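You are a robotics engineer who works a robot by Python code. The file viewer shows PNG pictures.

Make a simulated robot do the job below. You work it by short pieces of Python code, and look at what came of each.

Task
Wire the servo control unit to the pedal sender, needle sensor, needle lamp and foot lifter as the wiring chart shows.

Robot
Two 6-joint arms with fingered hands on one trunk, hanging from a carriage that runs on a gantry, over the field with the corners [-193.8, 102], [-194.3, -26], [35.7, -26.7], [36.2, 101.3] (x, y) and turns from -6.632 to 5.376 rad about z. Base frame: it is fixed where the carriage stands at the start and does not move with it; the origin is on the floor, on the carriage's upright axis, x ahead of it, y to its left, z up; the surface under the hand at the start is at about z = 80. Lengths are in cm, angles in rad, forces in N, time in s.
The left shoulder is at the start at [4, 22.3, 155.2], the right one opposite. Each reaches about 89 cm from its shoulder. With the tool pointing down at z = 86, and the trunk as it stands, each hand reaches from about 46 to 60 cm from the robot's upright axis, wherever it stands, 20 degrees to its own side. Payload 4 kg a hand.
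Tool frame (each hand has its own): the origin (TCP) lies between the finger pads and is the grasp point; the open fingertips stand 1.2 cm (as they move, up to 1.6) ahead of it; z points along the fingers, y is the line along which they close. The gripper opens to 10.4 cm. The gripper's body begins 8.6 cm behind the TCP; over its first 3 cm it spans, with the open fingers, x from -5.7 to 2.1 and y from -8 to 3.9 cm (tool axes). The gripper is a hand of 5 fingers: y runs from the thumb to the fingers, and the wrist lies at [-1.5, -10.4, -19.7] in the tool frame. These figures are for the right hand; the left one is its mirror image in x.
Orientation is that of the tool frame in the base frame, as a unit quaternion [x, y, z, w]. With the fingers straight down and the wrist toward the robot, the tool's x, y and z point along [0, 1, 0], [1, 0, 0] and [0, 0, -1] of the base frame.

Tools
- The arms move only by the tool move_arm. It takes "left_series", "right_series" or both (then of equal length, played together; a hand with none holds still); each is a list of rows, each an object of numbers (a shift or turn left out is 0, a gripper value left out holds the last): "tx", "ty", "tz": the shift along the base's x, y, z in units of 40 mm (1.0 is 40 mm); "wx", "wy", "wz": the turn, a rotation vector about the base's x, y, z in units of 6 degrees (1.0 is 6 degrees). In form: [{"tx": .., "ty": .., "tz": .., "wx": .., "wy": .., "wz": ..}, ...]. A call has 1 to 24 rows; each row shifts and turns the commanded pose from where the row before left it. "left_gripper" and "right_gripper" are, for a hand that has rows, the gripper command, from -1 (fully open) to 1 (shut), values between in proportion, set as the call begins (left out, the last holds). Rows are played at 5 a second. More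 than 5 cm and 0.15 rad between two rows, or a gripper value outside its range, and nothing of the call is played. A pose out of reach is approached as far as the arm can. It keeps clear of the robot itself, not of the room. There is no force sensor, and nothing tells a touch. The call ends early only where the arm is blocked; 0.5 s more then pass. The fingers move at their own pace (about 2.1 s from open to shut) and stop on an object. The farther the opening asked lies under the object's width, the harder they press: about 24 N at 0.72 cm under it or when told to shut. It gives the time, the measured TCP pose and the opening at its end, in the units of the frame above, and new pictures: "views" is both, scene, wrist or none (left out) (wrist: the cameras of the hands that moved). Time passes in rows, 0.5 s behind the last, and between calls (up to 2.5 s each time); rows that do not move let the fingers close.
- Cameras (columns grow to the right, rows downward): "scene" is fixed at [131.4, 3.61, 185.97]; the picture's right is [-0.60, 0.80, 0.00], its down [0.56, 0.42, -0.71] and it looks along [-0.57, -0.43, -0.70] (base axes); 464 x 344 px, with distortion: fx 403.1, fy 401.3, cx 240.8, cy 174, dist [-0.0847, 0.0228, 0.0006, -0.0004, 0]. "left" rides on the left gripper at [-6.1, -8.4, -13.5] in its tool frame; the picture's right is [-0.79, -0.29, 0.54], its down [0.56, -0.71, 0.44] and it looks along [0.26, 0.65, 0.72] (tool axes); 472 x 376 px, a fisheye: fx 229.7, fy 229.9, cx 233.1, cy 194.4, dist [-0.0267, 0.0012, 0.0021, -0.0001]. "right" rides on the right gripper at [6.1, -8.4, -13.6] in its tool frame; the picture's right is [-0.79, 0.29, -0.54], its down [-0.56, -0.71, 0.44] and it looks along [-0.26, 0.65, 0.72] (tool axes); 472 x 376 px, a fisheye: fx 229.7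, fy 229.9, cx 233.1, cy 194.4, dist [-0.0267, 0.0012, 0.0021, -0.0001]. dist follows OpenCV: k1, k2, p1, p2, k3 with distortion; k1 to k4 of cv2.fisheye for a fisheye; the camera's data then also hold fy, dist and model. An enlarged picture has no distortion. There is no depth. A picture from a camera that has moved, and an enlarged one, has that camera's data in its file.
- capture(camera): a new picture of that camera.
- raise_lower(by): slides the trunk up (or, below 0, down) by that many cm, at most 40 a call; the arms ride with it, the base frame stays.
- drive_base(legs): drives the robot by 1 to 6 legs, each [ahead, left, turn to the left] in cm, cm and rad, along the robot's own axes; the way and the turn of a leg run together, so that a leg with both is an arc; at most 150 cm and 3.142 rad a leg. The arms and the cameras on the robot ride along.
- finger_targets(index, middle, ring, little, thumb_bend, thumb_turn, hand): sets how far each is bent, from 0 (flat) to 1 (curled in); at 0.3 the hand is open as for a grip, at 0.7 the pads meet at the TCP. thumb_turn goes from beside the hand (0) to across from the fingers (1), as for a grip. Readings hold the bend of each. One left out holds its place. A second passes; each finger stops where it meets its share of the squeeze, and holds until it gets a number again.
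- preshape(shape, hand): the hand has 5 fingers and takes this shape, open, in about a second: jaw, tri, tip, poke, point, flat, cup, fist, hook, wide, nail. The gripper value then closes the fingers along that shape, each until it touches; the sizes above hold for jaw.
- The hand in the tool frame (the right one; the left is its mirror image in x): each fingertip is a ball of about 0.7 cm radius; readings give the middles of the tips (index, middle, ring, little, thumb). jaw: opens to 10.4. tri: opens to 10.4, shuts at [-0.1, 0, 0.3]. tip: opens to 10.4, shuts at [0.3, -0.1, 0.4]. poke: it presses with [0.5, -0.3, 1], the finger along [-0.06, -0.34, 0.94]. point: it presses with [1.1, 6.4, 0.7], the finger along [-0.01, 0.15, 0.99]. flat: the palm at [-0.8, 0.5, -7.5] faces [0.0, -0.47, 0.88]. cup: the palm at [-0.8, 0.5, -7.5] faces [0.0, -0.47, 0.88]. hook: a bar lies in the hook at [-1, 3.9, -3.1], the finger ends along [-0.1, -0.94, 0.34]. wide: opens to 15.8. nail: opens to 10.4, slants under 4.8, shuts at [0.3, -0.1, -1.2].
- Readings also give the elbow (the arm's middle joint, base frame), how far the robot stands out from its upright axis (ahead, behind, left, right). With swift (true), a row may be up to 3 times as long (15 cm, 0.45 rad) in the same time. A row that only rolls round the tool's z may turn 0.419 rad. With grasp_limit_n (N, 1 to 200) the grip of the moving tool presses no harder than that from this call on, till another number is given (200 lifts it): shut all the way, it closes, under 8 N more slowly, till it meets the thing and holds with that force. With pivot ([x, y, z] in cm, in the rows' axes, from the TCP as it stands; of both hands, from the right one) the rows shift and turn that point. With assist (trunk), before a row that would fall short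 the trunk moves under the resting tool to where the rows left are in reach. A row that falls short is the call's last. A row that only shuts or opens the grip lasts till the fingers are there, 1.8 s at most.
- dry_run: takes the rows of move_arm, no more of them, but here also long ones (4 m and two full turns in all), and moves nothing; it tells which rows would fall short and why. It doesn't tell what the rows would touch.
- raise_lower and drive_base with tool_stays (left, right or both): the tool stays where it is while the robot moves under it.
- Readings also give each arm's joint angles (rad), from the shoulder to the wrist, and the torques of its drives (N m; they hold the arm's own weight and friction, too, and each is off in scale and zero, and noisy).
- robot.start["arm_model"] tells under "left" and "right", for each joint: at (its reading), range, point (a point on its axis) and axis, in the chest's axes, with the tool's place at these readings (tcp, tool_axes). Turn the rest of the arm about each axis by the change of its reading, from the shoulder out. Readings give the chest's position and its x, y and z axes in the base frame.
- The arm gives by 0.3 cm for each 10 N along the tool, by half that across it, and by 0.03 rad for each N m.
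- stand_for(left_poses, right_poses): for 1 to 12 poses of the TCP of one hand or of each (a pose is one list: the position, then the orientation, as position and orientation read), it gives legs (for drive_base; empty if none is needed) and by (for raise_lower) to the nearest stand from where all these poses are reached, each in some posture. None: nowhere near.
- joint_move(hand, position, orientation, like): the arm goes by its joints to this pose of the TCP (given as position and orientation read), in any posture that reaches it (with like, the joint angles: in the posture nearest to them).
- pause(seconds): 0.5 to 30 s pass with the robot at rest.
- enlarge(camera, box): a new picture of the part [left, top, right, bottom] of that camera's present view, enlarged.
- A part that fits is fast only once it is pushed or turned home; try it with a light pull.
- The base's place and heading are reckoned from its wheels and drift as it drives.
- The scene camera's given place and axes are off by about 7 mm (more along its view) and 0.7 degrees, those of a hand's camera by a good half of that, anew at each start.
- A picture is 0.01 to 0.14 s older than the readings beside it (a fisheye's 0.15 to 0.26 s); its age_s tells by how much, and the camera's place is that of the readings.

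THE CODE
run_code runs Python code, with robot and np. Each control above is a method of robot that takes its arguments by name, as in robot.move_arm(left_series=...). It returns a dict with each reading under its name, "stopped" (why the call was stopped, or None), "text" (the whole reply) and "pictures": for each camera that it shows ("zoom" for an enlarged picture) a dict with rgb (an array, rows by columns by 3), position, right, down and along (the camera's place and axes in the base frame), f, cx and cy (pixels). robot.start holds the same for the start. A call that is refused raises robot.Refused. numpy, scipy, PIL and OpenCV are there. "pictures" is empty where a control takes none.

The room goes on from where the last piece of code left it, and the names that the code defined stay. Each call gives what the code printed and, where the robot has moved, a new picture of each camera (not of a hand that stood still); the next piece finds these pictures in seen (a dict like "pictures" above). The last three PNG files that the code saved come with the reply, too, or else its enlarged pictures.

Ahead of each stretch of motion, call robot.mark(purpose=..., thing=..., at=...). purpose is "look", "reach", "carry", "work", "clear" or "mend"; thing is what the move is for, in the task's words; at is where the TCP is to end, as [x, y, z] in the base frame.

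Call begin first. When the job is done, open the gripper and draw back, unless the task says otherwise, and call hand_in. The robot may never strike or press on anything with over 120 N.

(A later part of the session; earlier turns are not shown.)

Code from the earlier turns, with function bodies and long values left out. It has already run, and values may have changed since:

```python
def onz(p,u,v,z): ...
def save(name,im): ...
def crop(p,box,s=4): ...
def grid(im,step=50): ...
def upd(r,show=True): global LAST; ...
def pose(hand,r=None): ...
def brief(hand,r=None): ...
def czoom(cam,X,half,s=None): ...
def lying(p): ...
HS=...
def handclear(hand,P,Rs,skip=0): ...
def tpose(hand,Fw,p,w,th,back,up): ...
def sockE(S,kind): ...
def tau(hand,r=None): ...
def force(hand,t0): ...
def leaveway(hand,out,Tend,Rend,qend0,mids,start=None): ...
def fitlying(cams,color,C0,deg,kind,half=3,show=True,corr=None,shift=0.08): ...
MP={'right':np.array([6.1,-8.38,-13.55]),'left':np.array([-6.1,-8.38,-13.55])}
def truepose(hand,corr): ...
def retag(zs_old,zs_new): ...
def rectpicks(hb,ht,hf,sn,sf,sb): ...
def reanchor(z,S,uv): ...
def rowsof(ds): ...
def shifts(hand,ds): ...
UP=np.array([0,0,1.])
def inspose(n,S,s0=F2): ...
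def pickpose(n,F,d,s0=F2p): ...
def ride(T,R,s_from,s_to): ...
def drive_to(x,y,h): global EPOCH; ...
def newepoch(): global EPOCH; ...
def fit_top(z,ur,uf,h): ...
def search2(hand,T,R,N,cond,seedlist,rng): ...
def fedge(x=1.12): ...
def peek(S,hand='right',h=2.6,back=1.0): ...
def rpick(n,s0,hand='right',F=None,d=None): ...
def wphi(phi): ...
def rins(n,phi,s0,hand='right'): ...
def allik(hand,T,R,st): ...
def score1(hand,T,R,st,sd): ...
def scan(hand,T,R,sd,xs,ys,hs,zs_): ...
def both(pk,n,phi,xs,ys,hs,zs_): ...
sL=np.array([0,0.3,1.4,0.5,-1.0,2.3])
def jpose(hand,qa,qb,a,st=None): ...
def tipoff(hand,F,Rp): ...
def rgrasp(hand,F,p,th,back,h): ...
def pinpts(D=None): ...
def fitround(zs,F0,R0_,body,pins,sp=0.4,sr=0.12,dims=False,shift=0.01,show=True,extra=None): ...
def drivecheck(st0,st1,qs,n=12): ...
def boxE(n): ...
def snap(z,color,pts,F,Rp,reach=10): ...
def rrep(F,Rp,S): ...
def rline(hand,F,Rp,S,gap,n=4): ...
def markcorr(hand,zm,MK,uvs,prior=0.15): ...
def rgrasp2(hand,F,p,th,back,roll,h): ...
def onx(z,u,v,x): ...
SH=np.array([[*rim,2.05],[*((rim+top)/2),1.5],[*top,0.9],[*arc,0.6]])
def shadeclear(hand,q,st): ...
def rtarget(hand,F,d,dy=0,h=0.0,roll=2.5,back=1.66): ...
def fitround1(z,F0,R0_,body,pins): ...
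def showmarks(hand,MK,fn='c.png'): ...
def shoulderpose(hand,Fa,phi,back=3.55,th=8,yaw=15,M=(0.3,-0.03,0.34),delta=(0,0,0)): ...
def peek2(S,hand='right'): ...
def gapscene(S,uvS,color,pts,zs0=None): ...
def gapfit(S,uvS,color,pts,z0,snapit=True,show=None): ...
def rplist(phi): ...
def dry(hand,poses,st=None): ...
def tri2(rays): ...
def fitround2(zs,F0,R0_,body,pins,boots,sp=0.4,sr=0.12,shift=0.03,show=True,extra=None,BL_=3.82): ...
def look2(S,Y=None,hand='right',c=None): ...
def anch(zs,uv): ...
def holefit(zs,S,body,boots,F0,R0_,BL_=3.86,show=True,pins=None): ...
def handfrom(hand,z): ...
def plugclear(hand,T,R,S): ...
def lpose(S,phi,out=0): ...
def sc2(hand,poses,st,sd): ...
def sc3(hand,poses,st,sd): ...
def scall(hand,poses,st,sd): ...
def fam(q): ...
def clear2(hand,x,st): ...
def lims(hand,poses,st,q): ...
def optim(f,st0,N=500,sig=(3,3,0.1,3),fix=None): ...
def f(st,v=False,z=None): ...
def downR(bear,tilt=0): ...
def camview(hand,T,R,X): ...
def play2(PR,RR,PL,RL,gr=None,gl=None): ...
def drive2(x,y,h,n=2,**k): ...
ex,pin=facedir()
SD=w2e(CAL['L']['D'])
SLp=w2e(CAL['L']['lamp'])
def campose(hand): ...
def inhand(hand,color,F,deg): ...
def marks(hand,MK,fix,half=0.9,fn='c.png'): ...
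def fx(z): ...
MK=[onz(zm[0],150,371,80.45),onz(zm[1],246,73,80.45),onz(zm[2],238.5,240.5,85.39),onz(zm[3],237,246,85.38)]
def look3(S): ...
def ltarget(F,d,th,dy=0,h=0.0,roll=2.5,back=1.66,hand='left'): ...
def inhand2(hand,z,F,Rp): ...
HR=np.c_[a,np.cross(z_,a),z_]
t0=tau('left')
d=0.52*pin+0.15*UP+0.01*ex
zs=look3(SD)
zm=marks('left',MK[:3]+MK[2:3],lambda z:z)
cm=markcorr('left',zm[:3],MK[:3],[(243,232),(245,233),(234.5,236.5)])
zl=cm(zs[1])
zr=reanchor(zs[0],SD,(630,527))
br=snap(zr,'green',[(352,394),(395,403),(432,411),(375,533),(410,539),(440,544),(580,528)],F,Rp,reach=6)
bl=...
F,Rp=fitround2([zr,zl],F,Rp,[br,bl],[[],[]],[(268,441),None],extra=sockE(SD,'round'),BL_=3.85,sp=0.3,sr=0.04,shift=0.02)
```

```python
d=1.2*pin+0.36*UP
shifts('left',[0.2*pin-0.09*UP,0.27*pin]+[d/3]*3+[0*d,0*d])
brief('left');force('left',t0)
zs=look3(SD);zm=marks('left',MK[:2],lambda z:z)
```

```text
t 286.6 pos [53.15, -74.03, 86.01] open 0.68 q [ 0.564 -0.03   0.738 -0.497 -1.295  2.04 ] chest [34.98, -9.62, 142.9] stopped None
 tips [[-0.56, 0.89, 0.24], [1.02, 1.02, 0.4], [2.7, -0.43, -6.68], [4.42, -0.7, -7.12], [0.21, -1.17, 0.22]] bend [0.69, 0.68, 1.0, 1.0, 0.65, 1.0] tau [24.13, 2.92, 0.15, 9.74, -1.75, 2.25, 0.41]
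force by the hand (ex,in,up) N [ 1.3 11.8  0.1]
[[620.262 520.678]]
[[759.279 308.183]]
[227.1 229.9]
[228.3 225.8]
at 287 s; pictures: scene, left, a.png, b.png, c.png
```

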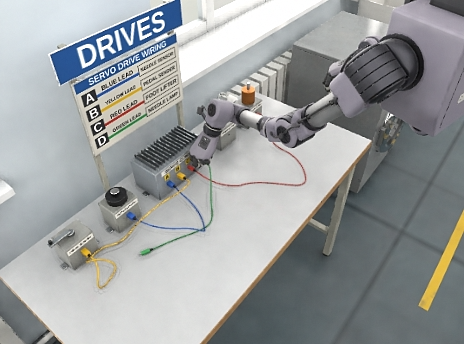

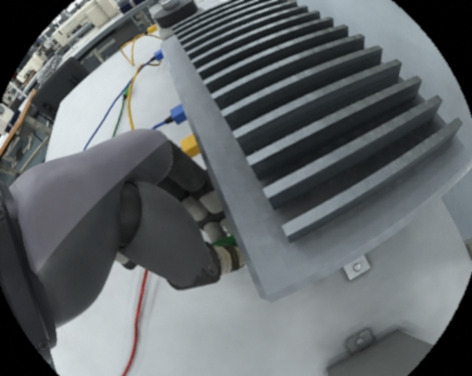

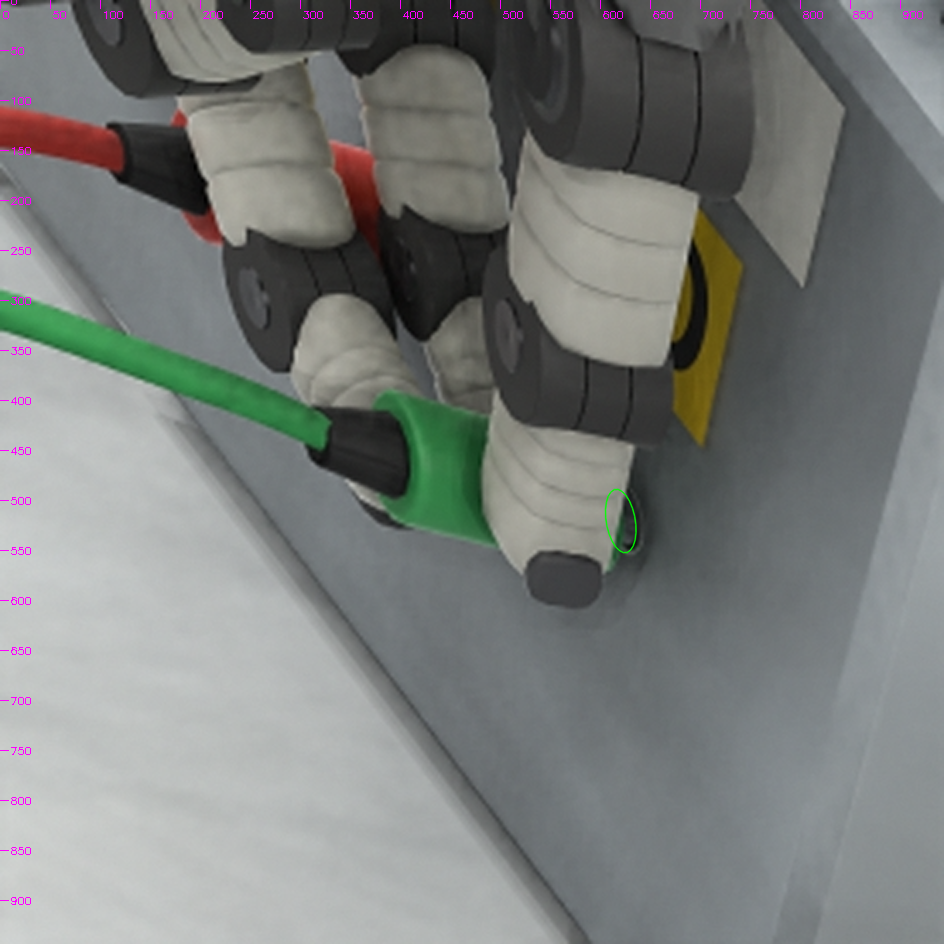

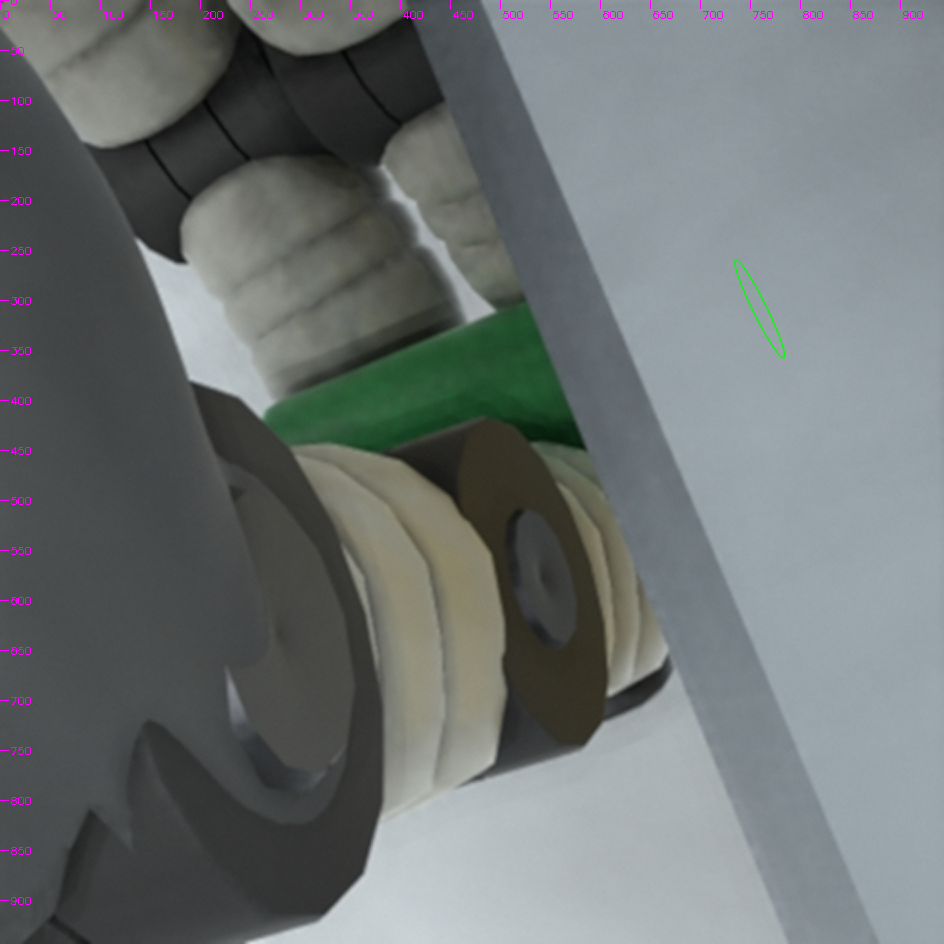

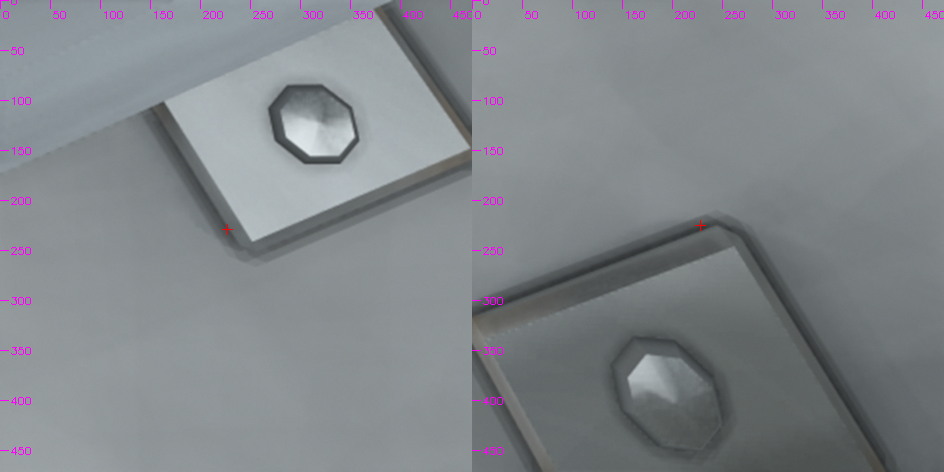

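```python
cm=markcorr('left',zm[:2],MK[:2],[(253,242),(263,247)]);zl=cm(zs[1]);zr=reanchor(zs[0],SD,(627,518))
F0=SD-0.45*pin
br=snap(zr,'green',[(400,393),(440,402),(480,412),(420,530),(455,537),(488,544)],F0,Rp,reach=6)
bl=snap(zl,'green',[(285,400),(360,370),(440,339),(510,310),(266,416)],F0,Rp,reach=8)
F,Rp=holefit([zr,zl],SD,[br,bl],[(316,434),None],F0,Rp);h=inhand2('left',zl,F,Rp)
```

```text
marks [ 0.17  0.13 -0.07] [ 0.03 -0.04 -0.01] [0.    0.004]
gap 0.43+-0.02 front [ 0.06 -0.43  0.01] mid [ 0.16 -1.92  0.05] axis deg (ex,up) [-4.  -1.4] sd [0.7 0.6] res [ 0  0  1  1  1  0 -1  0  0  0 -1  0  1  0  0  0  0 -1  1  1 -1 -1]
in hand [-1.18 -0.3   0.79] [-0.973 -0.064  0.22 ]
at 287 s; pictures: f0.png, f1.png
```

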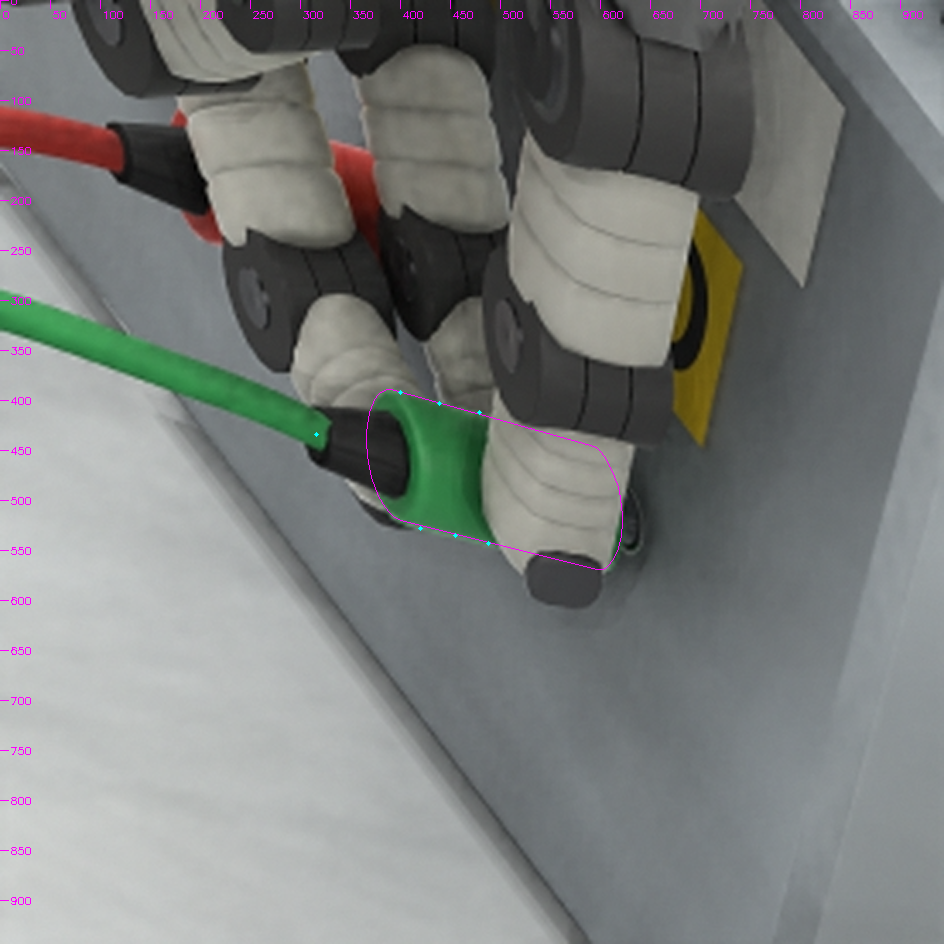

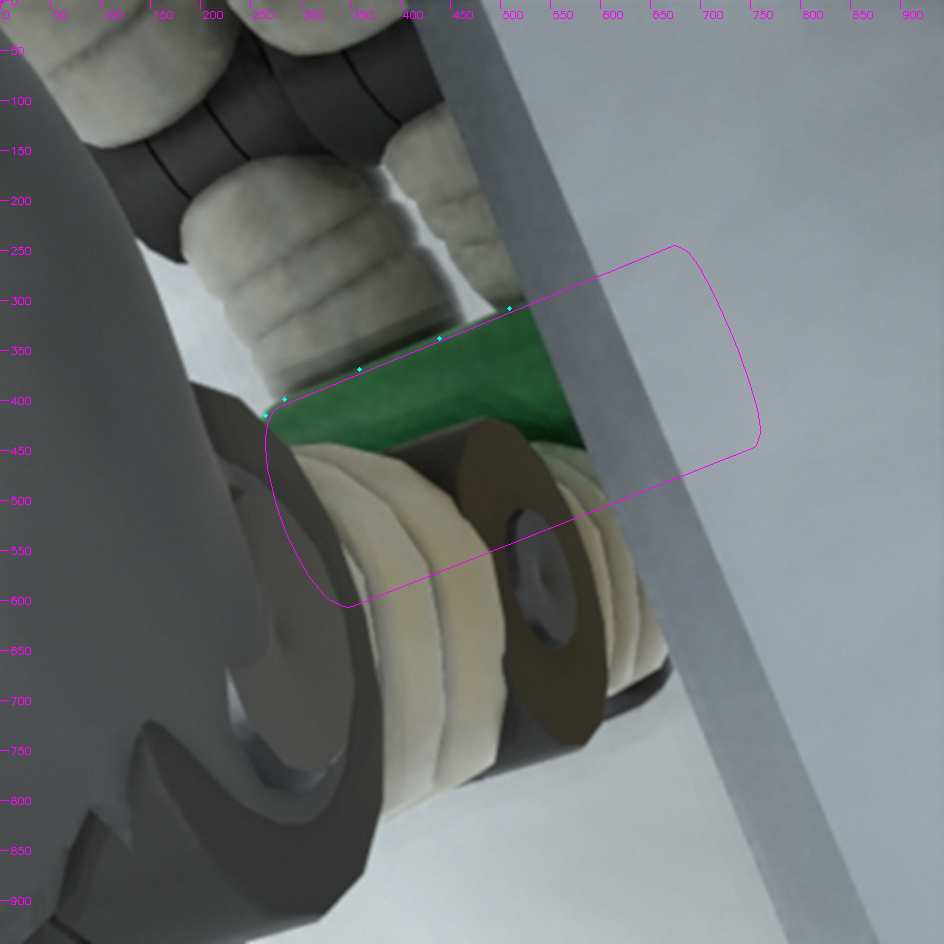

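```python
d=0.95*pin+0.16*UP-0.27*ex
shifts('left',[d/3]*3+[0*d,0*d])
brief('left');force('left',t0)
zs=look3(SD);zm=marks('left',MK[:2],lambda z:z)
```

```text
t 287.7 pos [53.03, -74.58, 85.84] open 0.67 q [ 0.606 -0.028  0.668 -0.499 -1.276  2.058] chest [34.99, -9.48, 142.82] stopped None
 tips [[-0.56, 0.89, 0.24], [1.02, 1.02, 0.4], [2.7, -0.43, -6.68], [4.42, -0.7, -7.12], [0.21, -1.17, 0.22]] bend [0.69, 0.68, 1.0, 1.0, 0.65, 1.0] tau [30.63, 1.84, 0.08, 11.39, -2.02, 4.59, 0.65]
force by the hand (ex,in,up) N [-1.7 23.7 -2.1]
[[626.627 510.673]]
[[765.492 304.366]]
[228.5 233.9]
[227.9 226.4]
at 288 s; pictures: scene, left, a.png, b.png, c.png
```

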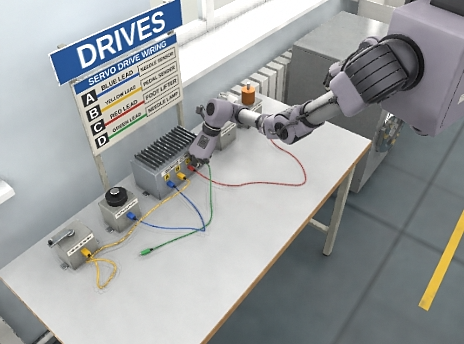

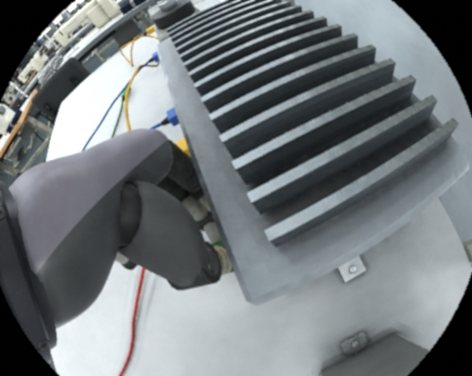

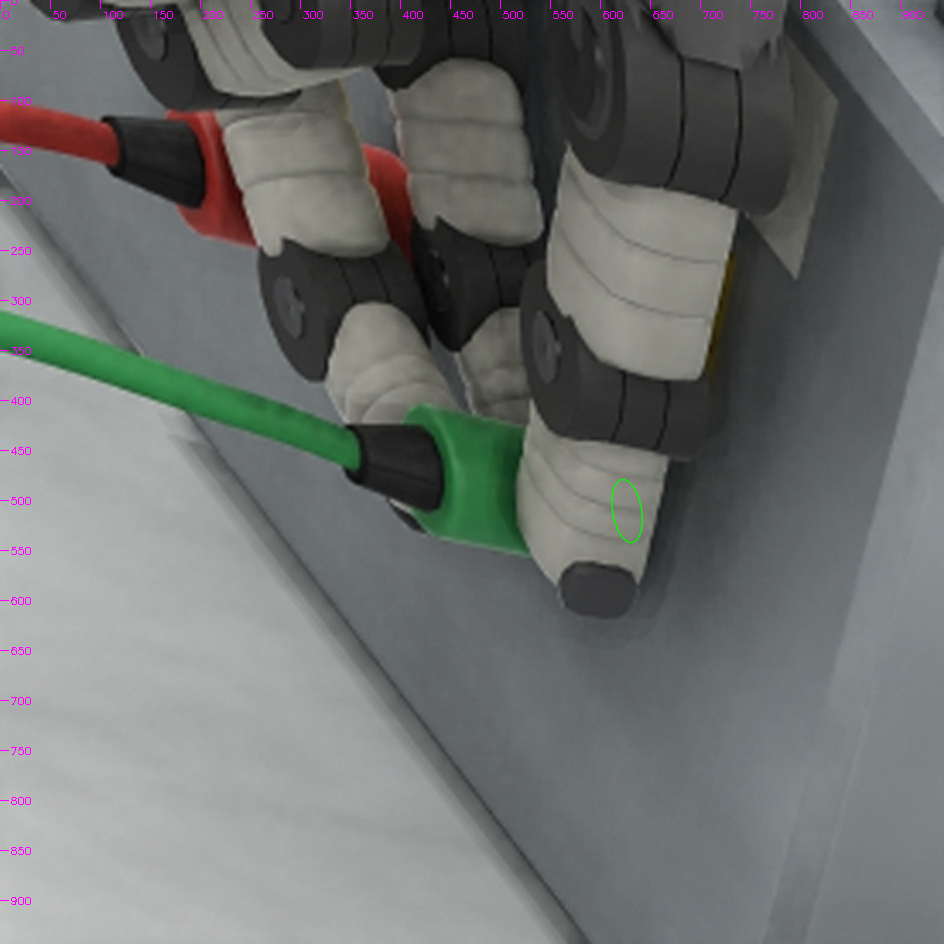

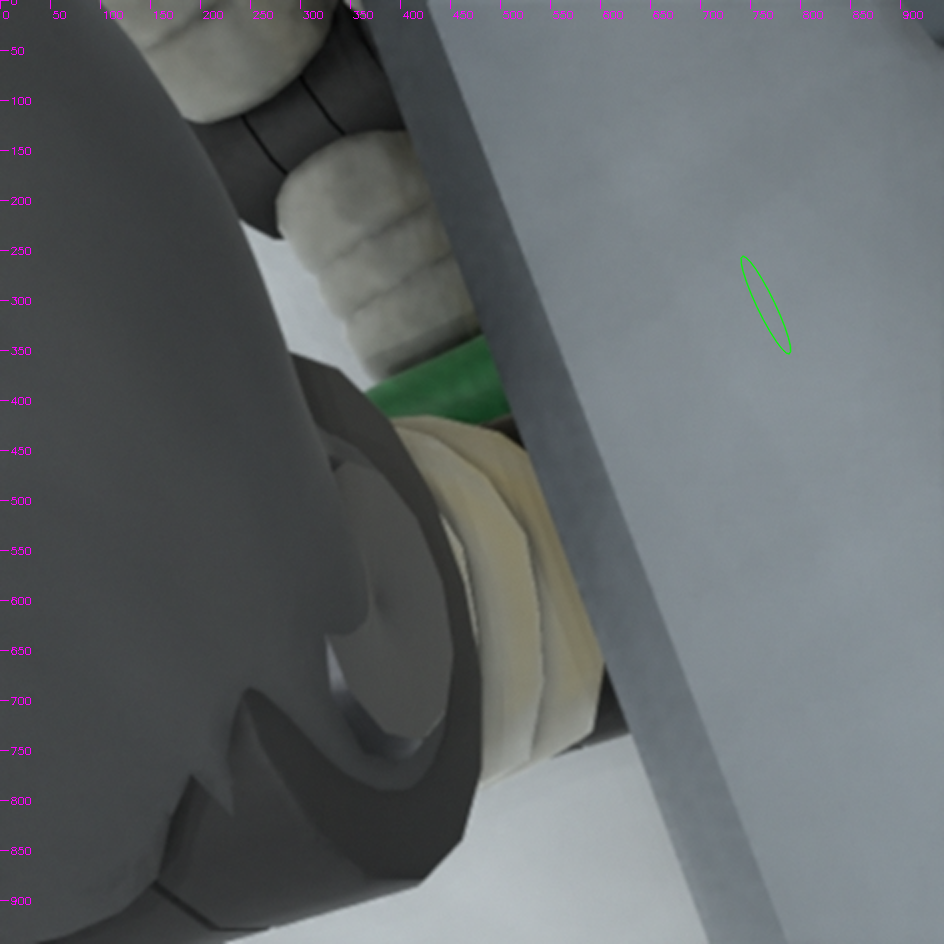

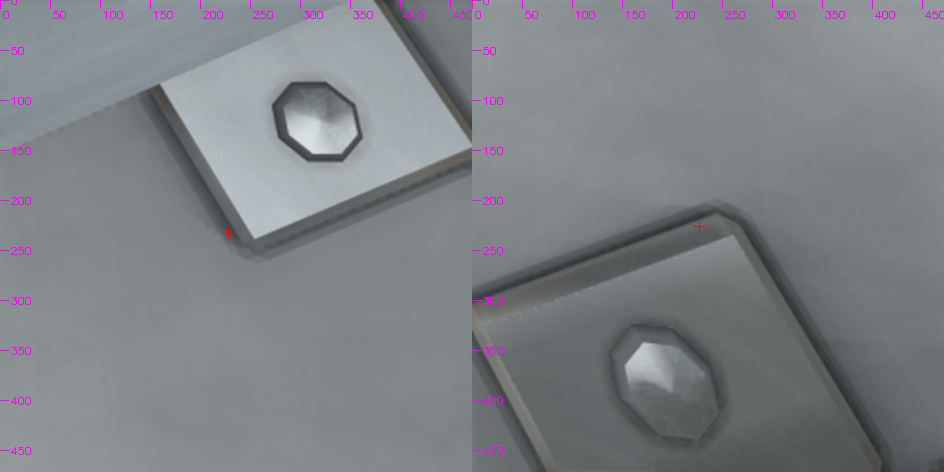

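```python
cm=markcorr('left',zm[:2],MK[:2],[(255,238),(262,235)]);zl=cm(zs[1]);zr=reanchor(zs[0],SD,(620,511))
F0=SD-0.05*pin
br=snap(zr,'green',[(432,407),(475,416),(515,424),(455,541),(490,547),(520,552)],F0,Rp,reach=6)
bl=snap(zl,'green',[(380,384),(430,360),(475,339)],F0,Rp,reach=8)
F,Rp=holefit([zr,zl],SD,[br,bl],[(350,450.5),None],F0,Rp);h=inhand2('left',zl,F,Rp)
```

```text
marks [ 0.11  0.18 -0.03] [ 0.03 -0.02 -0.04] [0.003 0.005]
gap -0.02+-0.06 front [ 0.    0.02 -0.01] mid [ 0.03 -1.48  0.02] axis deg (ex,up) [-1.1 -1.1] sd [0.8 1. ] res [0 0 1 1 0 0 0 1 0 0 0 0 0 0 0 0 0 0 0 0]
in hand [-1.17 -0.26  0.69] [-0.979 -0.022  0.201]
at 288 s; pictures: f0.png, f1.png
```

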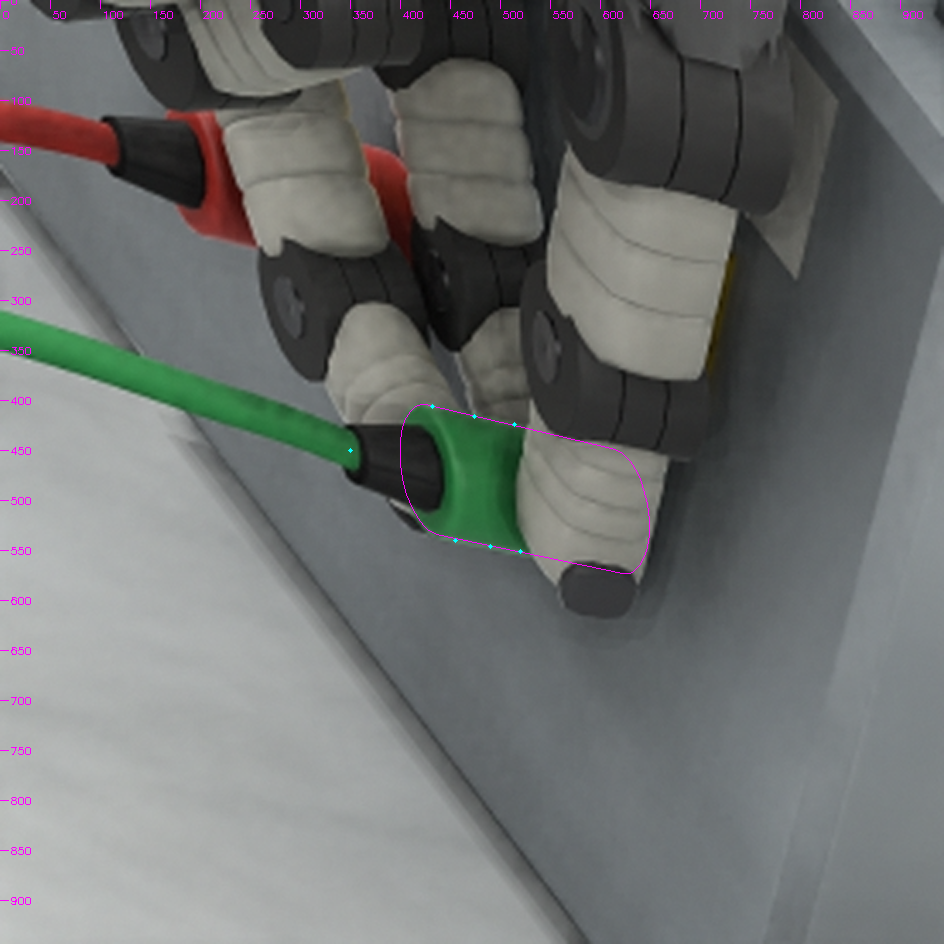

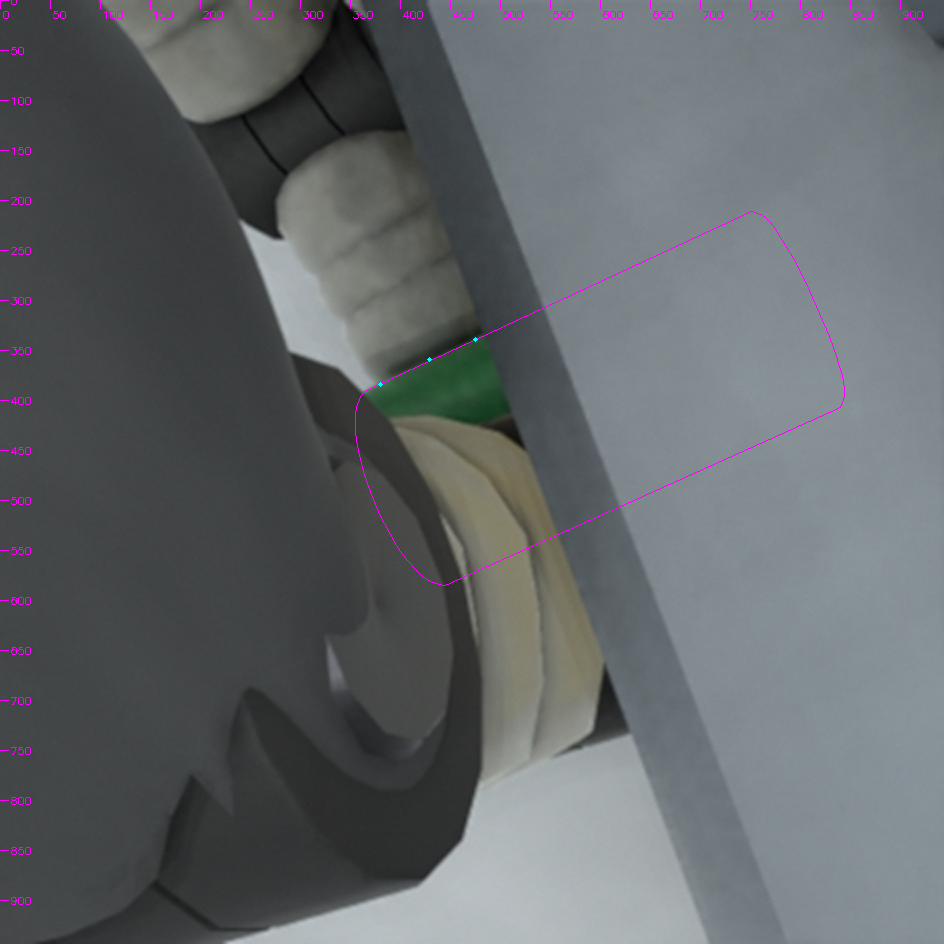

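```python
robot.mark(purpose='work',thing='green plug in socket D (light pull)',at=(pose('left')[0]-0.2*pin).round(1).tolist())
d=-1.55*pin-0.6*UP+0.3*ex
shifts('left',[d/3]*3+[0*d,0*d])
brief('left');force('left',t0)
zs=look3(SD)
z=czoom('scene',[85,-60,80.8],16);save('c.png',grid(np.asarray(crop(z,[0,0,z['rgb'].shape[1],z['rgb'].shape[0]],2)['rgb'])));zg=crop(z,[0,0,z['rgb'].shape[1],z['rgb'].shape[0]],2)
```

```text
t 288.9 pos [53.04, -74.37, 85.96] open 0.68 q [ 0.557 -0.03   0.742 -0.503 -1.281  2.049] chest [35.01, -9.83, 142.95] stopped None
 tips [[-0.56, 0.89, 0.24], [1.02, 1.02, 0.4], [2.7, -0.43, -6.68], [4.42, -0.7, -7.12], [0.08, -1.3, 0.2]] bend [0.69, 0.68, 1.0, 1.0, 0.65, 1.0] tau [16.03, 1.16, -0.12, 5.44, -0.8, -0.47, -0.03]
force by the hand (ex,in,up) N [ 1.4 -1.7 -1. ]
[[617.755 518.48 ]]
[[758.023 302.015]]
at 289 s; pictures: scene, right, a.png, b.png, c.png
```

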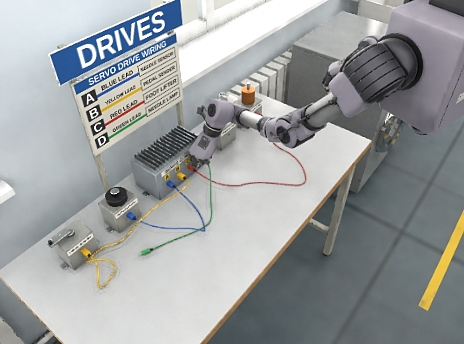

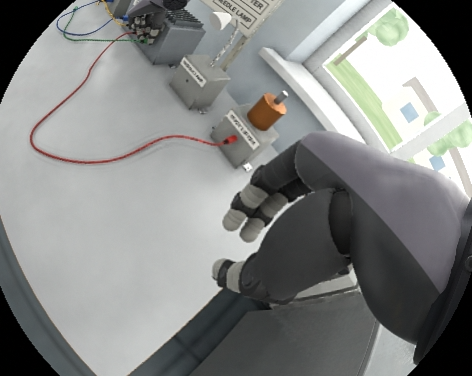

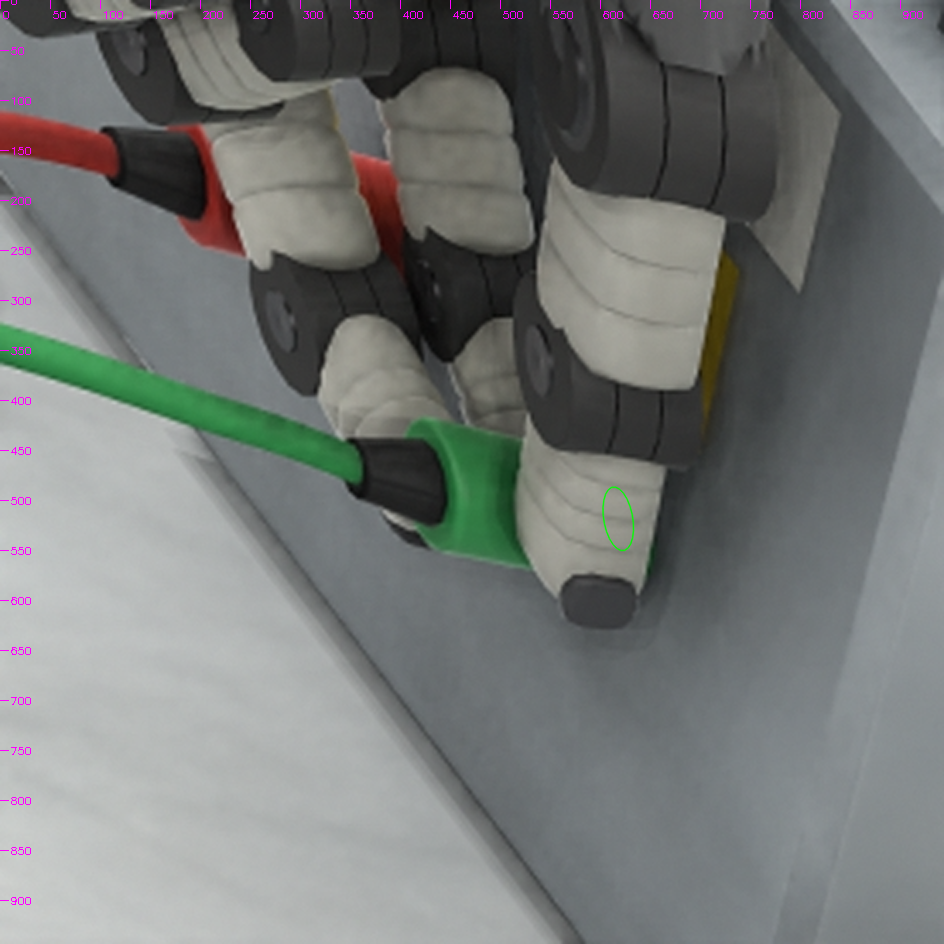

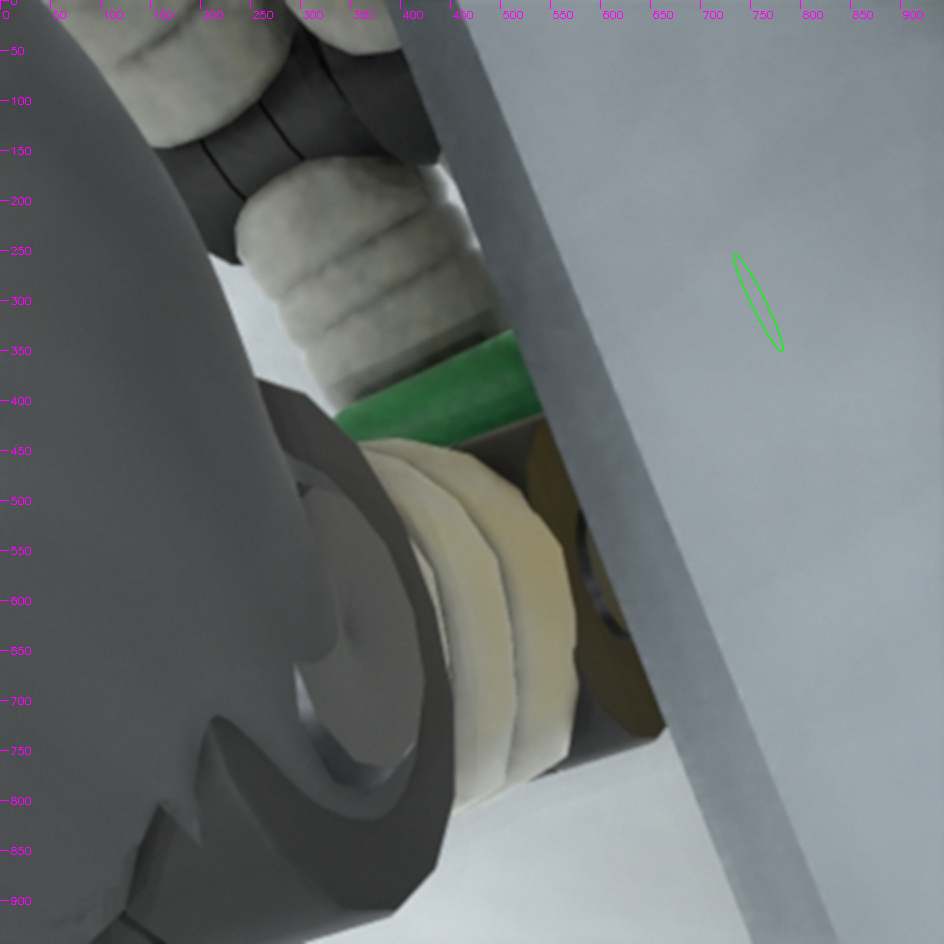

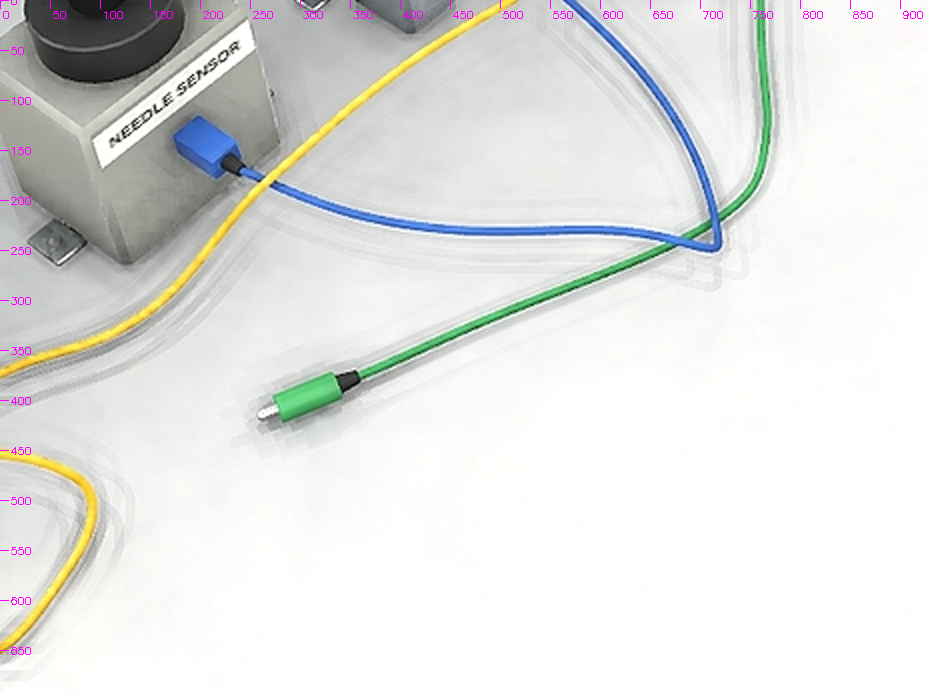

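```python
shifts('left',[-0.2*pin-0.08*UP+0.02*ex,0*pin]);force('left',t0)
z=czoom('right',SD-2.0*pin,2.8,2);save('a.png',grid(z['rgb']))
c0=onz(zg,308,396,80.79);p1=onz(zg,262,414,80.79);p2=onz(zg,358,377,80.79);d0=np.degrees(np.arctan2(*(p1-p2)[1::-1]));print(c0,d0,'blue tip',onz(zg,718,247,82))
G1,dg1=fitlying(['scene'],'green',c0,d0,'round')
```

```text
force by the hand (ex,in,up) N [ 3.5 -4.7 -1.7]
[ 91.459 -63.645  80.79 ] -26.003098584572346 blue tip [ 74.592 -53.879  82.   ]
fit F [ 92.752 -64.178  80.793] axis [ 0.909 -0.417 -0.002] wide [ 0.002 -0.001  1.   ] drot [-0.   0.1  1.4] sd [0.08 0.1  0.03] [0.6 0.4 0.6] shift [0.   0.01] inl [0.84] 
front [ 92.752 -64.178  80.793] yaw -24.6
at 289 s; pictures: scene, a.png, f0.png
```

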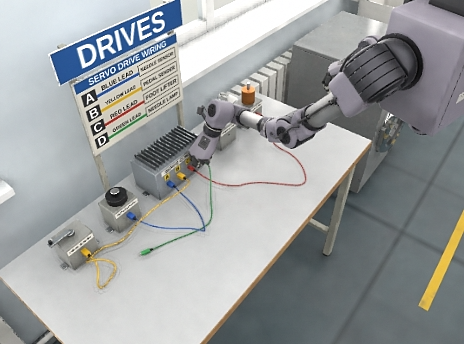

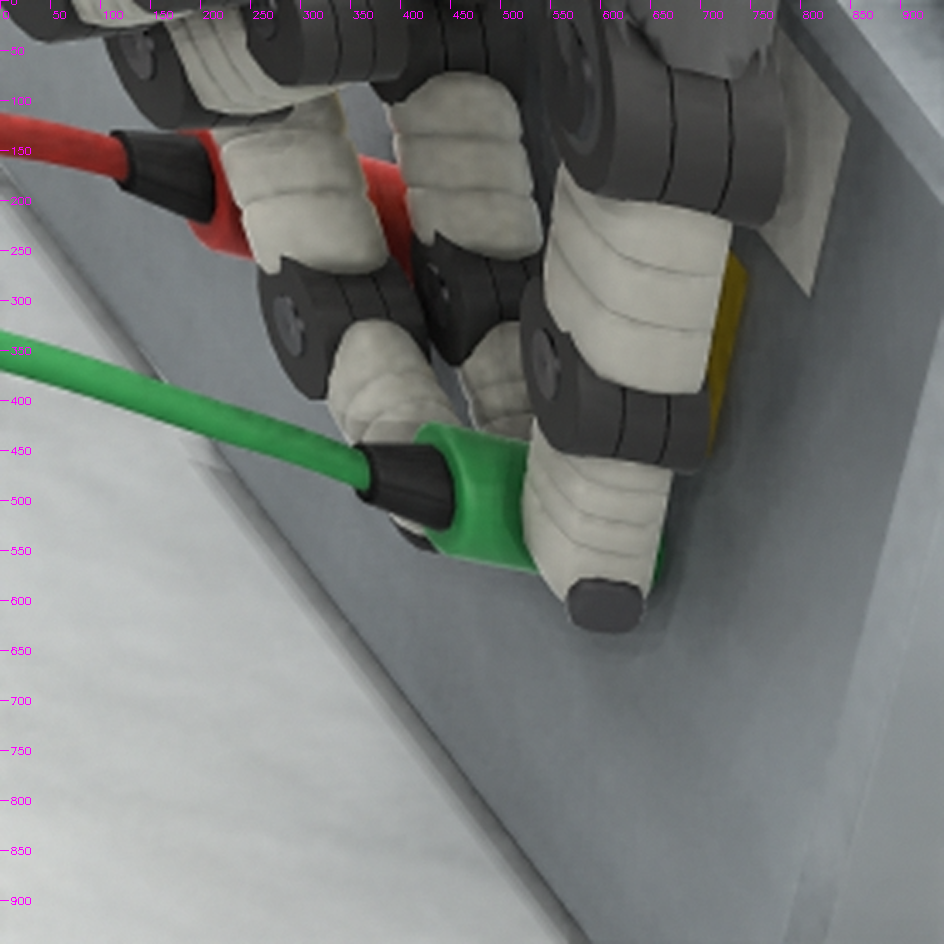

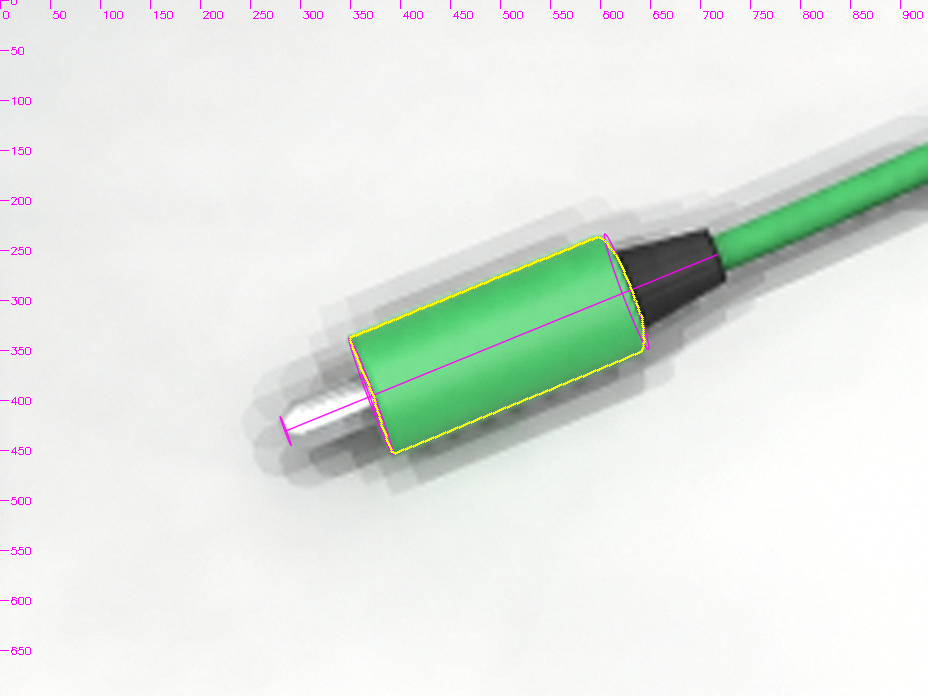

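```python
Tg,Rg=ltarget(G1,dg1,6,hand='right');sP=np.array([0.3,0.3,1.0,-0.6,-1.1,1.9])
out=[]
for y in (-25,-21):
    for h in (-0.2,0,0.2,0.35,0.5,0.7):
        for z in (142.8,137,131):
            lim,qs=lims('right',[(Tg,Rg),(Tg+5*UP,Rg)],(35,y,h,z),sP)
            if lim is not None:out.append((round(lim.min(),2),(35,y,h,z),qs[0].round(2),lim.round(2)))
for o in sorted(out,key=lambda o:-o[0])[:18]:print(*o)
def rpose(S,phi,out=0,th=8):
    T,R=tpose('right',S,pin,wphi(phi),np.radians(th),1.7,0.1);return T-out*pin,R
def handshade(hand,T,R):
    H=HS*([1,1,1,1] if hand=='right' else[-1,1,1,1]);X=T+H[:,:3]@R.T;return round(float((np.linalg.norm(X[:,None]-SH[None,:,:3],axis=2)-H[:,3:4]-SH[None,:,3]).min()),1)
for phi in (-10,0,10,45,50,55,60,65):
    T,R=rpose(SLp,phi);print(phi,'hand-shade',handshade('right',T,R),handclear('right',[T],[R]),'cam',(T+R@MP['right']).round(1));out=[]
    for x in (35,28,20):
        for y in (-25,-17,-9,-2):
            for h in (-0.2,-0.4,-0.6,-0.8,-1.0):
                for z in (142.8,135):
                    lim,qs=lims('right',[rpose(SLp,phi,-0.6),rpose(SLp,phi,4.3)],(x,y,h,z),sL)
                    if lim is not None:out.append((round(lim.min(),2),(x,y,h,z),qs[0].round(2),lim.round(2)))
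    for o in sorted(out,key=lambda o:-o[0])[:4]:print('   ',*o)
```

```text
0.36 (35, -21, 0.7, 142.8) [-0.17  0.67  1.04  0.26 -1.47  2.54] [0.36 1.02 0.43 1.45 3.76]
0.35 (35, -25, 0.35, 142.8) [ 0.4   0.29  0.66 -0.34 -1.44  2.33] [0.36 0.64 0.35 1.45 3.65]
0.35 (35, -21, 0.5, 142.8) [ 0.17  0.49  0.84 -0.08 -1.46  2.36] [0.35 0.84 0.41 1.45 3.58]
0.32 (35, -25, 0.7, 142.8) [-0.14  0.62  1.1   0.2  -1.55  2.57] [0.32 0.97 0.46 1.45 3.54]
0.31 (35, -21, 0.2, 137) [ 0.49  0.24  0.75 -0.43 -1.52  2.17] [0.31 0.59 0.41 1.44 3.68]
0.3 (35, -21, 0, 131) [ 0.67  0.06  0.69 -0.62 -1.57  2.06] [0.3  0.41 0.4  1.42 3.58]
0.3 (35, -21, 0.35, 142.8) [ 0.41  0.35  0.6  -0.3  -1.37  2.3 ] [0.41 0.7  0.3  1.45 3.84]
0.29 (35, -25, 0.5, 142.8) [ 0.18  0.43  0.89 -0.13 -1.53  2.39] [0.29 0.78 0.45 1.45 3.4 ]
0.27 (35, -25, 0.2, 137) [ 0.48  0.18  0.78 -0.48 -1.57  2.2 ] [0.27 0.53 0.44 1.44 3.49]
0.26 (35, -25, 0, 131) [ 0.65 -0.01  0.72 -0.67 -1.61  2.09] [0.26 0.34 0.42 1.42 3.3 ]
0.22 (35, -21, 0.35, 137) [ 0.29  0.4   0.97 -0.23 -1.62  2.22] [0.22 0.75 0.5  1.45 3.39]
0.2 (35, -25, 0.7, 137) [-0.29  0.76  1.39  0.38 -1.71  2.66] [0.2  1.11 0.33 1.45 3.26]
0.18 (35, -21, 0.5, 137) [ 0.05  0.58  1.16  0.03 -1.68  2.36] [0.18 0.93 0.48 1.45 3.12]
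0.18 (35, -21, 0.7, 137) [-0.36  0.83  1.35  0.45 -1.61  2.66] [0.18 1.18 0.28 1.45 3.49]
0.17 (35, -25, 0.35, 137) [ 0.3   0.33  1.01 -0.29 -1.67  2.25] [0.17 0.68 0.53 1.45 3.26]
0.14 (35, -21, 0.2, 131) [ 0.44  0.27  1.02 -0.41 -1.72  2.07] [0.14 0.62 0.55 1.42 3.41]
0.13 (35, -25, 0, 137) [ 0.78 -0.01  0.27 -0.68 -1.36  2.29] [0.24 0.34 0.13 1.45 3.7 ]
0.11 (35, -25, 0.2, 131) [ 0.44  0.2   1.05 -0.47 -1.76  2.09] [0.11 0.55 0.58 1.42 3.2 ]
-10 hand-shade 2.0 [(0.1, 'lampbox', 7)] cam [ 45.4 -78.3  98.5]
    0.25 (35, -9, -0.8, 142.8) [ 0.61  0.1   0.48 -0.6  -1.59  2.45] [0.27 0.4  0.25 0.41 0.48]
    0.21 (35, -2, -0.2, 142.8) [-0.06  0.73  0.93  0.3  -1.68  2.63] [0.21 1.07 0.33 0.41 0.48]
    0.21 (35, -2, -0.4, 142.8) [ 0.33  0.53  0.67 -0.11 -1.63  2.47] [0.21 0.85 0.28 0.41 0.48]
    0.19 (35, -9, -1.0, 135) [ 0.72 -0.08  0.55 -0.78 -1.71  2.31] [0.19 0.22 0.31 0.41 0.48]
0 hand-shade 1.9 [(0.1, 'lampbox', 7)] cam [ 42.9 -78.3 100.2]
    0.14 (35, -25, -0.8, 142.8) [ 0.05 -0.07  1.4  -0.62 -1.82  2.37] [0.18 0.19 0.77 0.36 0.14]
    0.14 (35, -17, -0.8, 142.8) [ 0.24  0.05  1.17 -0.5  -1.77  2.36] [0.2  0.33 0.67 0.37 0.14]
    0.14 (35, -17, -1.0, 142.8) [ 0.4  -0.12  0.91 -0.7  -1.64  2.32] [0.21 0.16 0.54 0.36 0.14]
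    0.14 (35, -9, -0.4, 142.8) [-0.07  0.58  1.31  0.18 -1.79  2.66] [0.14 0.88 0.52 0.36 0.14]
10 hand-shade 2.5 [(0.1, 'lampbox', 7)] cam [ 40.2 -78.3 101.4]
    -0.2 (35, -25, -0.4, 142.8) [-0.46  0.42  1.89  0.14 -1.83  2.92] [ 0.08  0.61  0.49  0.19 -0.2 ]
    -0.2 (35, -25, -0.6, 142.8) [-0.21  0.18  1.73 -0.18 -1.86  2.59] [ 0.15  0.41  0.63  0.19 -0.2 ]
    -0.2 (35, -25, -0.8, 142.8) [-0.02 -0.02  1.56 -0.45 -1.78  2.36] [ 0.23  0.23  0.72  0.19 -0.2 ]
    -0.2 (35, -25, -0.8, 135) [-0.   -0.02  1.78 -0.49 -2.    2.25] [ 0.01  0.2   0.63  0.19 -0.2 ]
45 hand-shade 2.4 [(0.1, 'lampbox', 7)] cam [ 30.  -78.3 101.8]
    -0.01 (35, -25, -0.6, 142.8) [-0.61  0.55  1.97  0.4  -1.14  2.87] [ 0.13  0.76  0.54  0.28 -0.01]
    -0.01 (35, -25, -0.8, 142.8) [-0.32  0.3   1.88  0.29 -1.37  2.53] [ 0.48  0.54  0.58  0.28 -0.01]
    -0.01 (35, -25, -0.8, 135) [-0.35  0.42  2.13  0.38 -1.56  2.66] [ 0.29  0.62  0.42  0.28 -0.01]
    -0.01 (35, -25, -1.0, 142.8) [-0.11  0.06  1.74  0.11 -1.46  2.25] [ 0.38  0.33  0.64  0.28 -0.01]
50 hand-shade 3.1 [(0.1, 'lampbox', 7)] cam [ 28.6 -78.3 101.3]
    0.16 (28, -25, -1.0, 142.8) [-0.02 -0.07  1.64  0.06 -1.41  2.23] [0.24 0.19 0.66 0.38 0.16]
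    0.16 (28, -17, -1.0, 135) [ 0.18  0.06  1.65  0.18 -1.62  2.27] [0.36 0.33 0.63 0.38 0.16]
    0.16 (28, -9, -1.0, 135) [ 0.39  0.14  1.34  0.27 -1.53  2.22] [0.42 0.45 0.73 0.38 0.16]
    0.16 (28, -2, -0.6, 142.8) [ 0.12  0.63  1.16  0.74 -1.13  2.36] [0.48 0.98 0.5  0.38 0.16]
55 hand-shade 3.9 [(0.1, 'lampbox', 7)] cam [ 27.3 -78.3 100.7]
    0.32 (35, -25, -0.8, 142.8) [-0.41  0.4   1.88  0.48 -1.14  2.54] [0.47 0.65 0.58 0.5  0.32]
    0.32 (35, -25, -1.0, 135) [-0.18  0.22  2.01  0.39 -1.55  2.36] [0.39 0.47 0.5  0.5  0.32]
    0.32 (35, -17, -0.8, 142.8) [-0.22  0.5   1.68  0.63 -1.14  2.46] [0.49 0.8  0.6  0.5  0.32]
    0.32 (35, -17, -1.0, 135) [ 0.03  0.31  1.78  0.5  -1.52  2.33] [0.47 0.61 0.58 0.5  0.32]
60 hand-shade 4.7 [(0.1, 'lampbox', 7)] cam [ 25.9 -78.3 100.1]
    0.41 (35, -25, -0.8, 142.8) [-0.44  0.44  1.87  0.58 -1.03  2.52] [0.48 0.7  0.56 0.41 0.5 ]
    0.41 (35, -17, -0.8, 142.8) [-0.25  0.54  1.66  0.74 -1.04  2.43] [0.51 0.84 0.55 0.41 0.49]
    0.41 (35, -17, -1.0, 135) [-0.01  0.36  1.78  0.61 -1.43  2.33] [0.57 0.67 0.58 0.41 0.44]
    0.41 (35, -9, -0.8, 135) [-0.1   0.73  1.65  0.92 -1.16  2.46] [0.42 1.08 0.55 0.41 0.5 ]
65 hand-shade 5.6 [(0.1, 'lampbox', 7)] cam [ 24.7 -78.3  99.2]
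    0.3 (35, -17, -1.0, 142.8) [ 0.    0.32  1.51  0.7  -1.17  2.15] [0.69 0.64 0.6  0.3  0.48]
    0.3 (35, -2, -1.0, 135) [ 0.47  0.41  1.07  0.78 -1.3   2.01] [0.68 0.76 0.46 0.3  0.41]
    0.3 (28, -2, -0.8, 142.8) [ 0.4   0.46  0.88  0.87 -1.04  2.  ] [0.83 0.8  0.35 0.3  0.4 ]
    0.29 (35, -25, -0.8, 142.8) [-0.47  0.48  1.85  0.69 -0.91  2.47] [0.51 0.74 0.52 0.29 0.65]
at 289 s; pictures: none, as the robot has not moved
```

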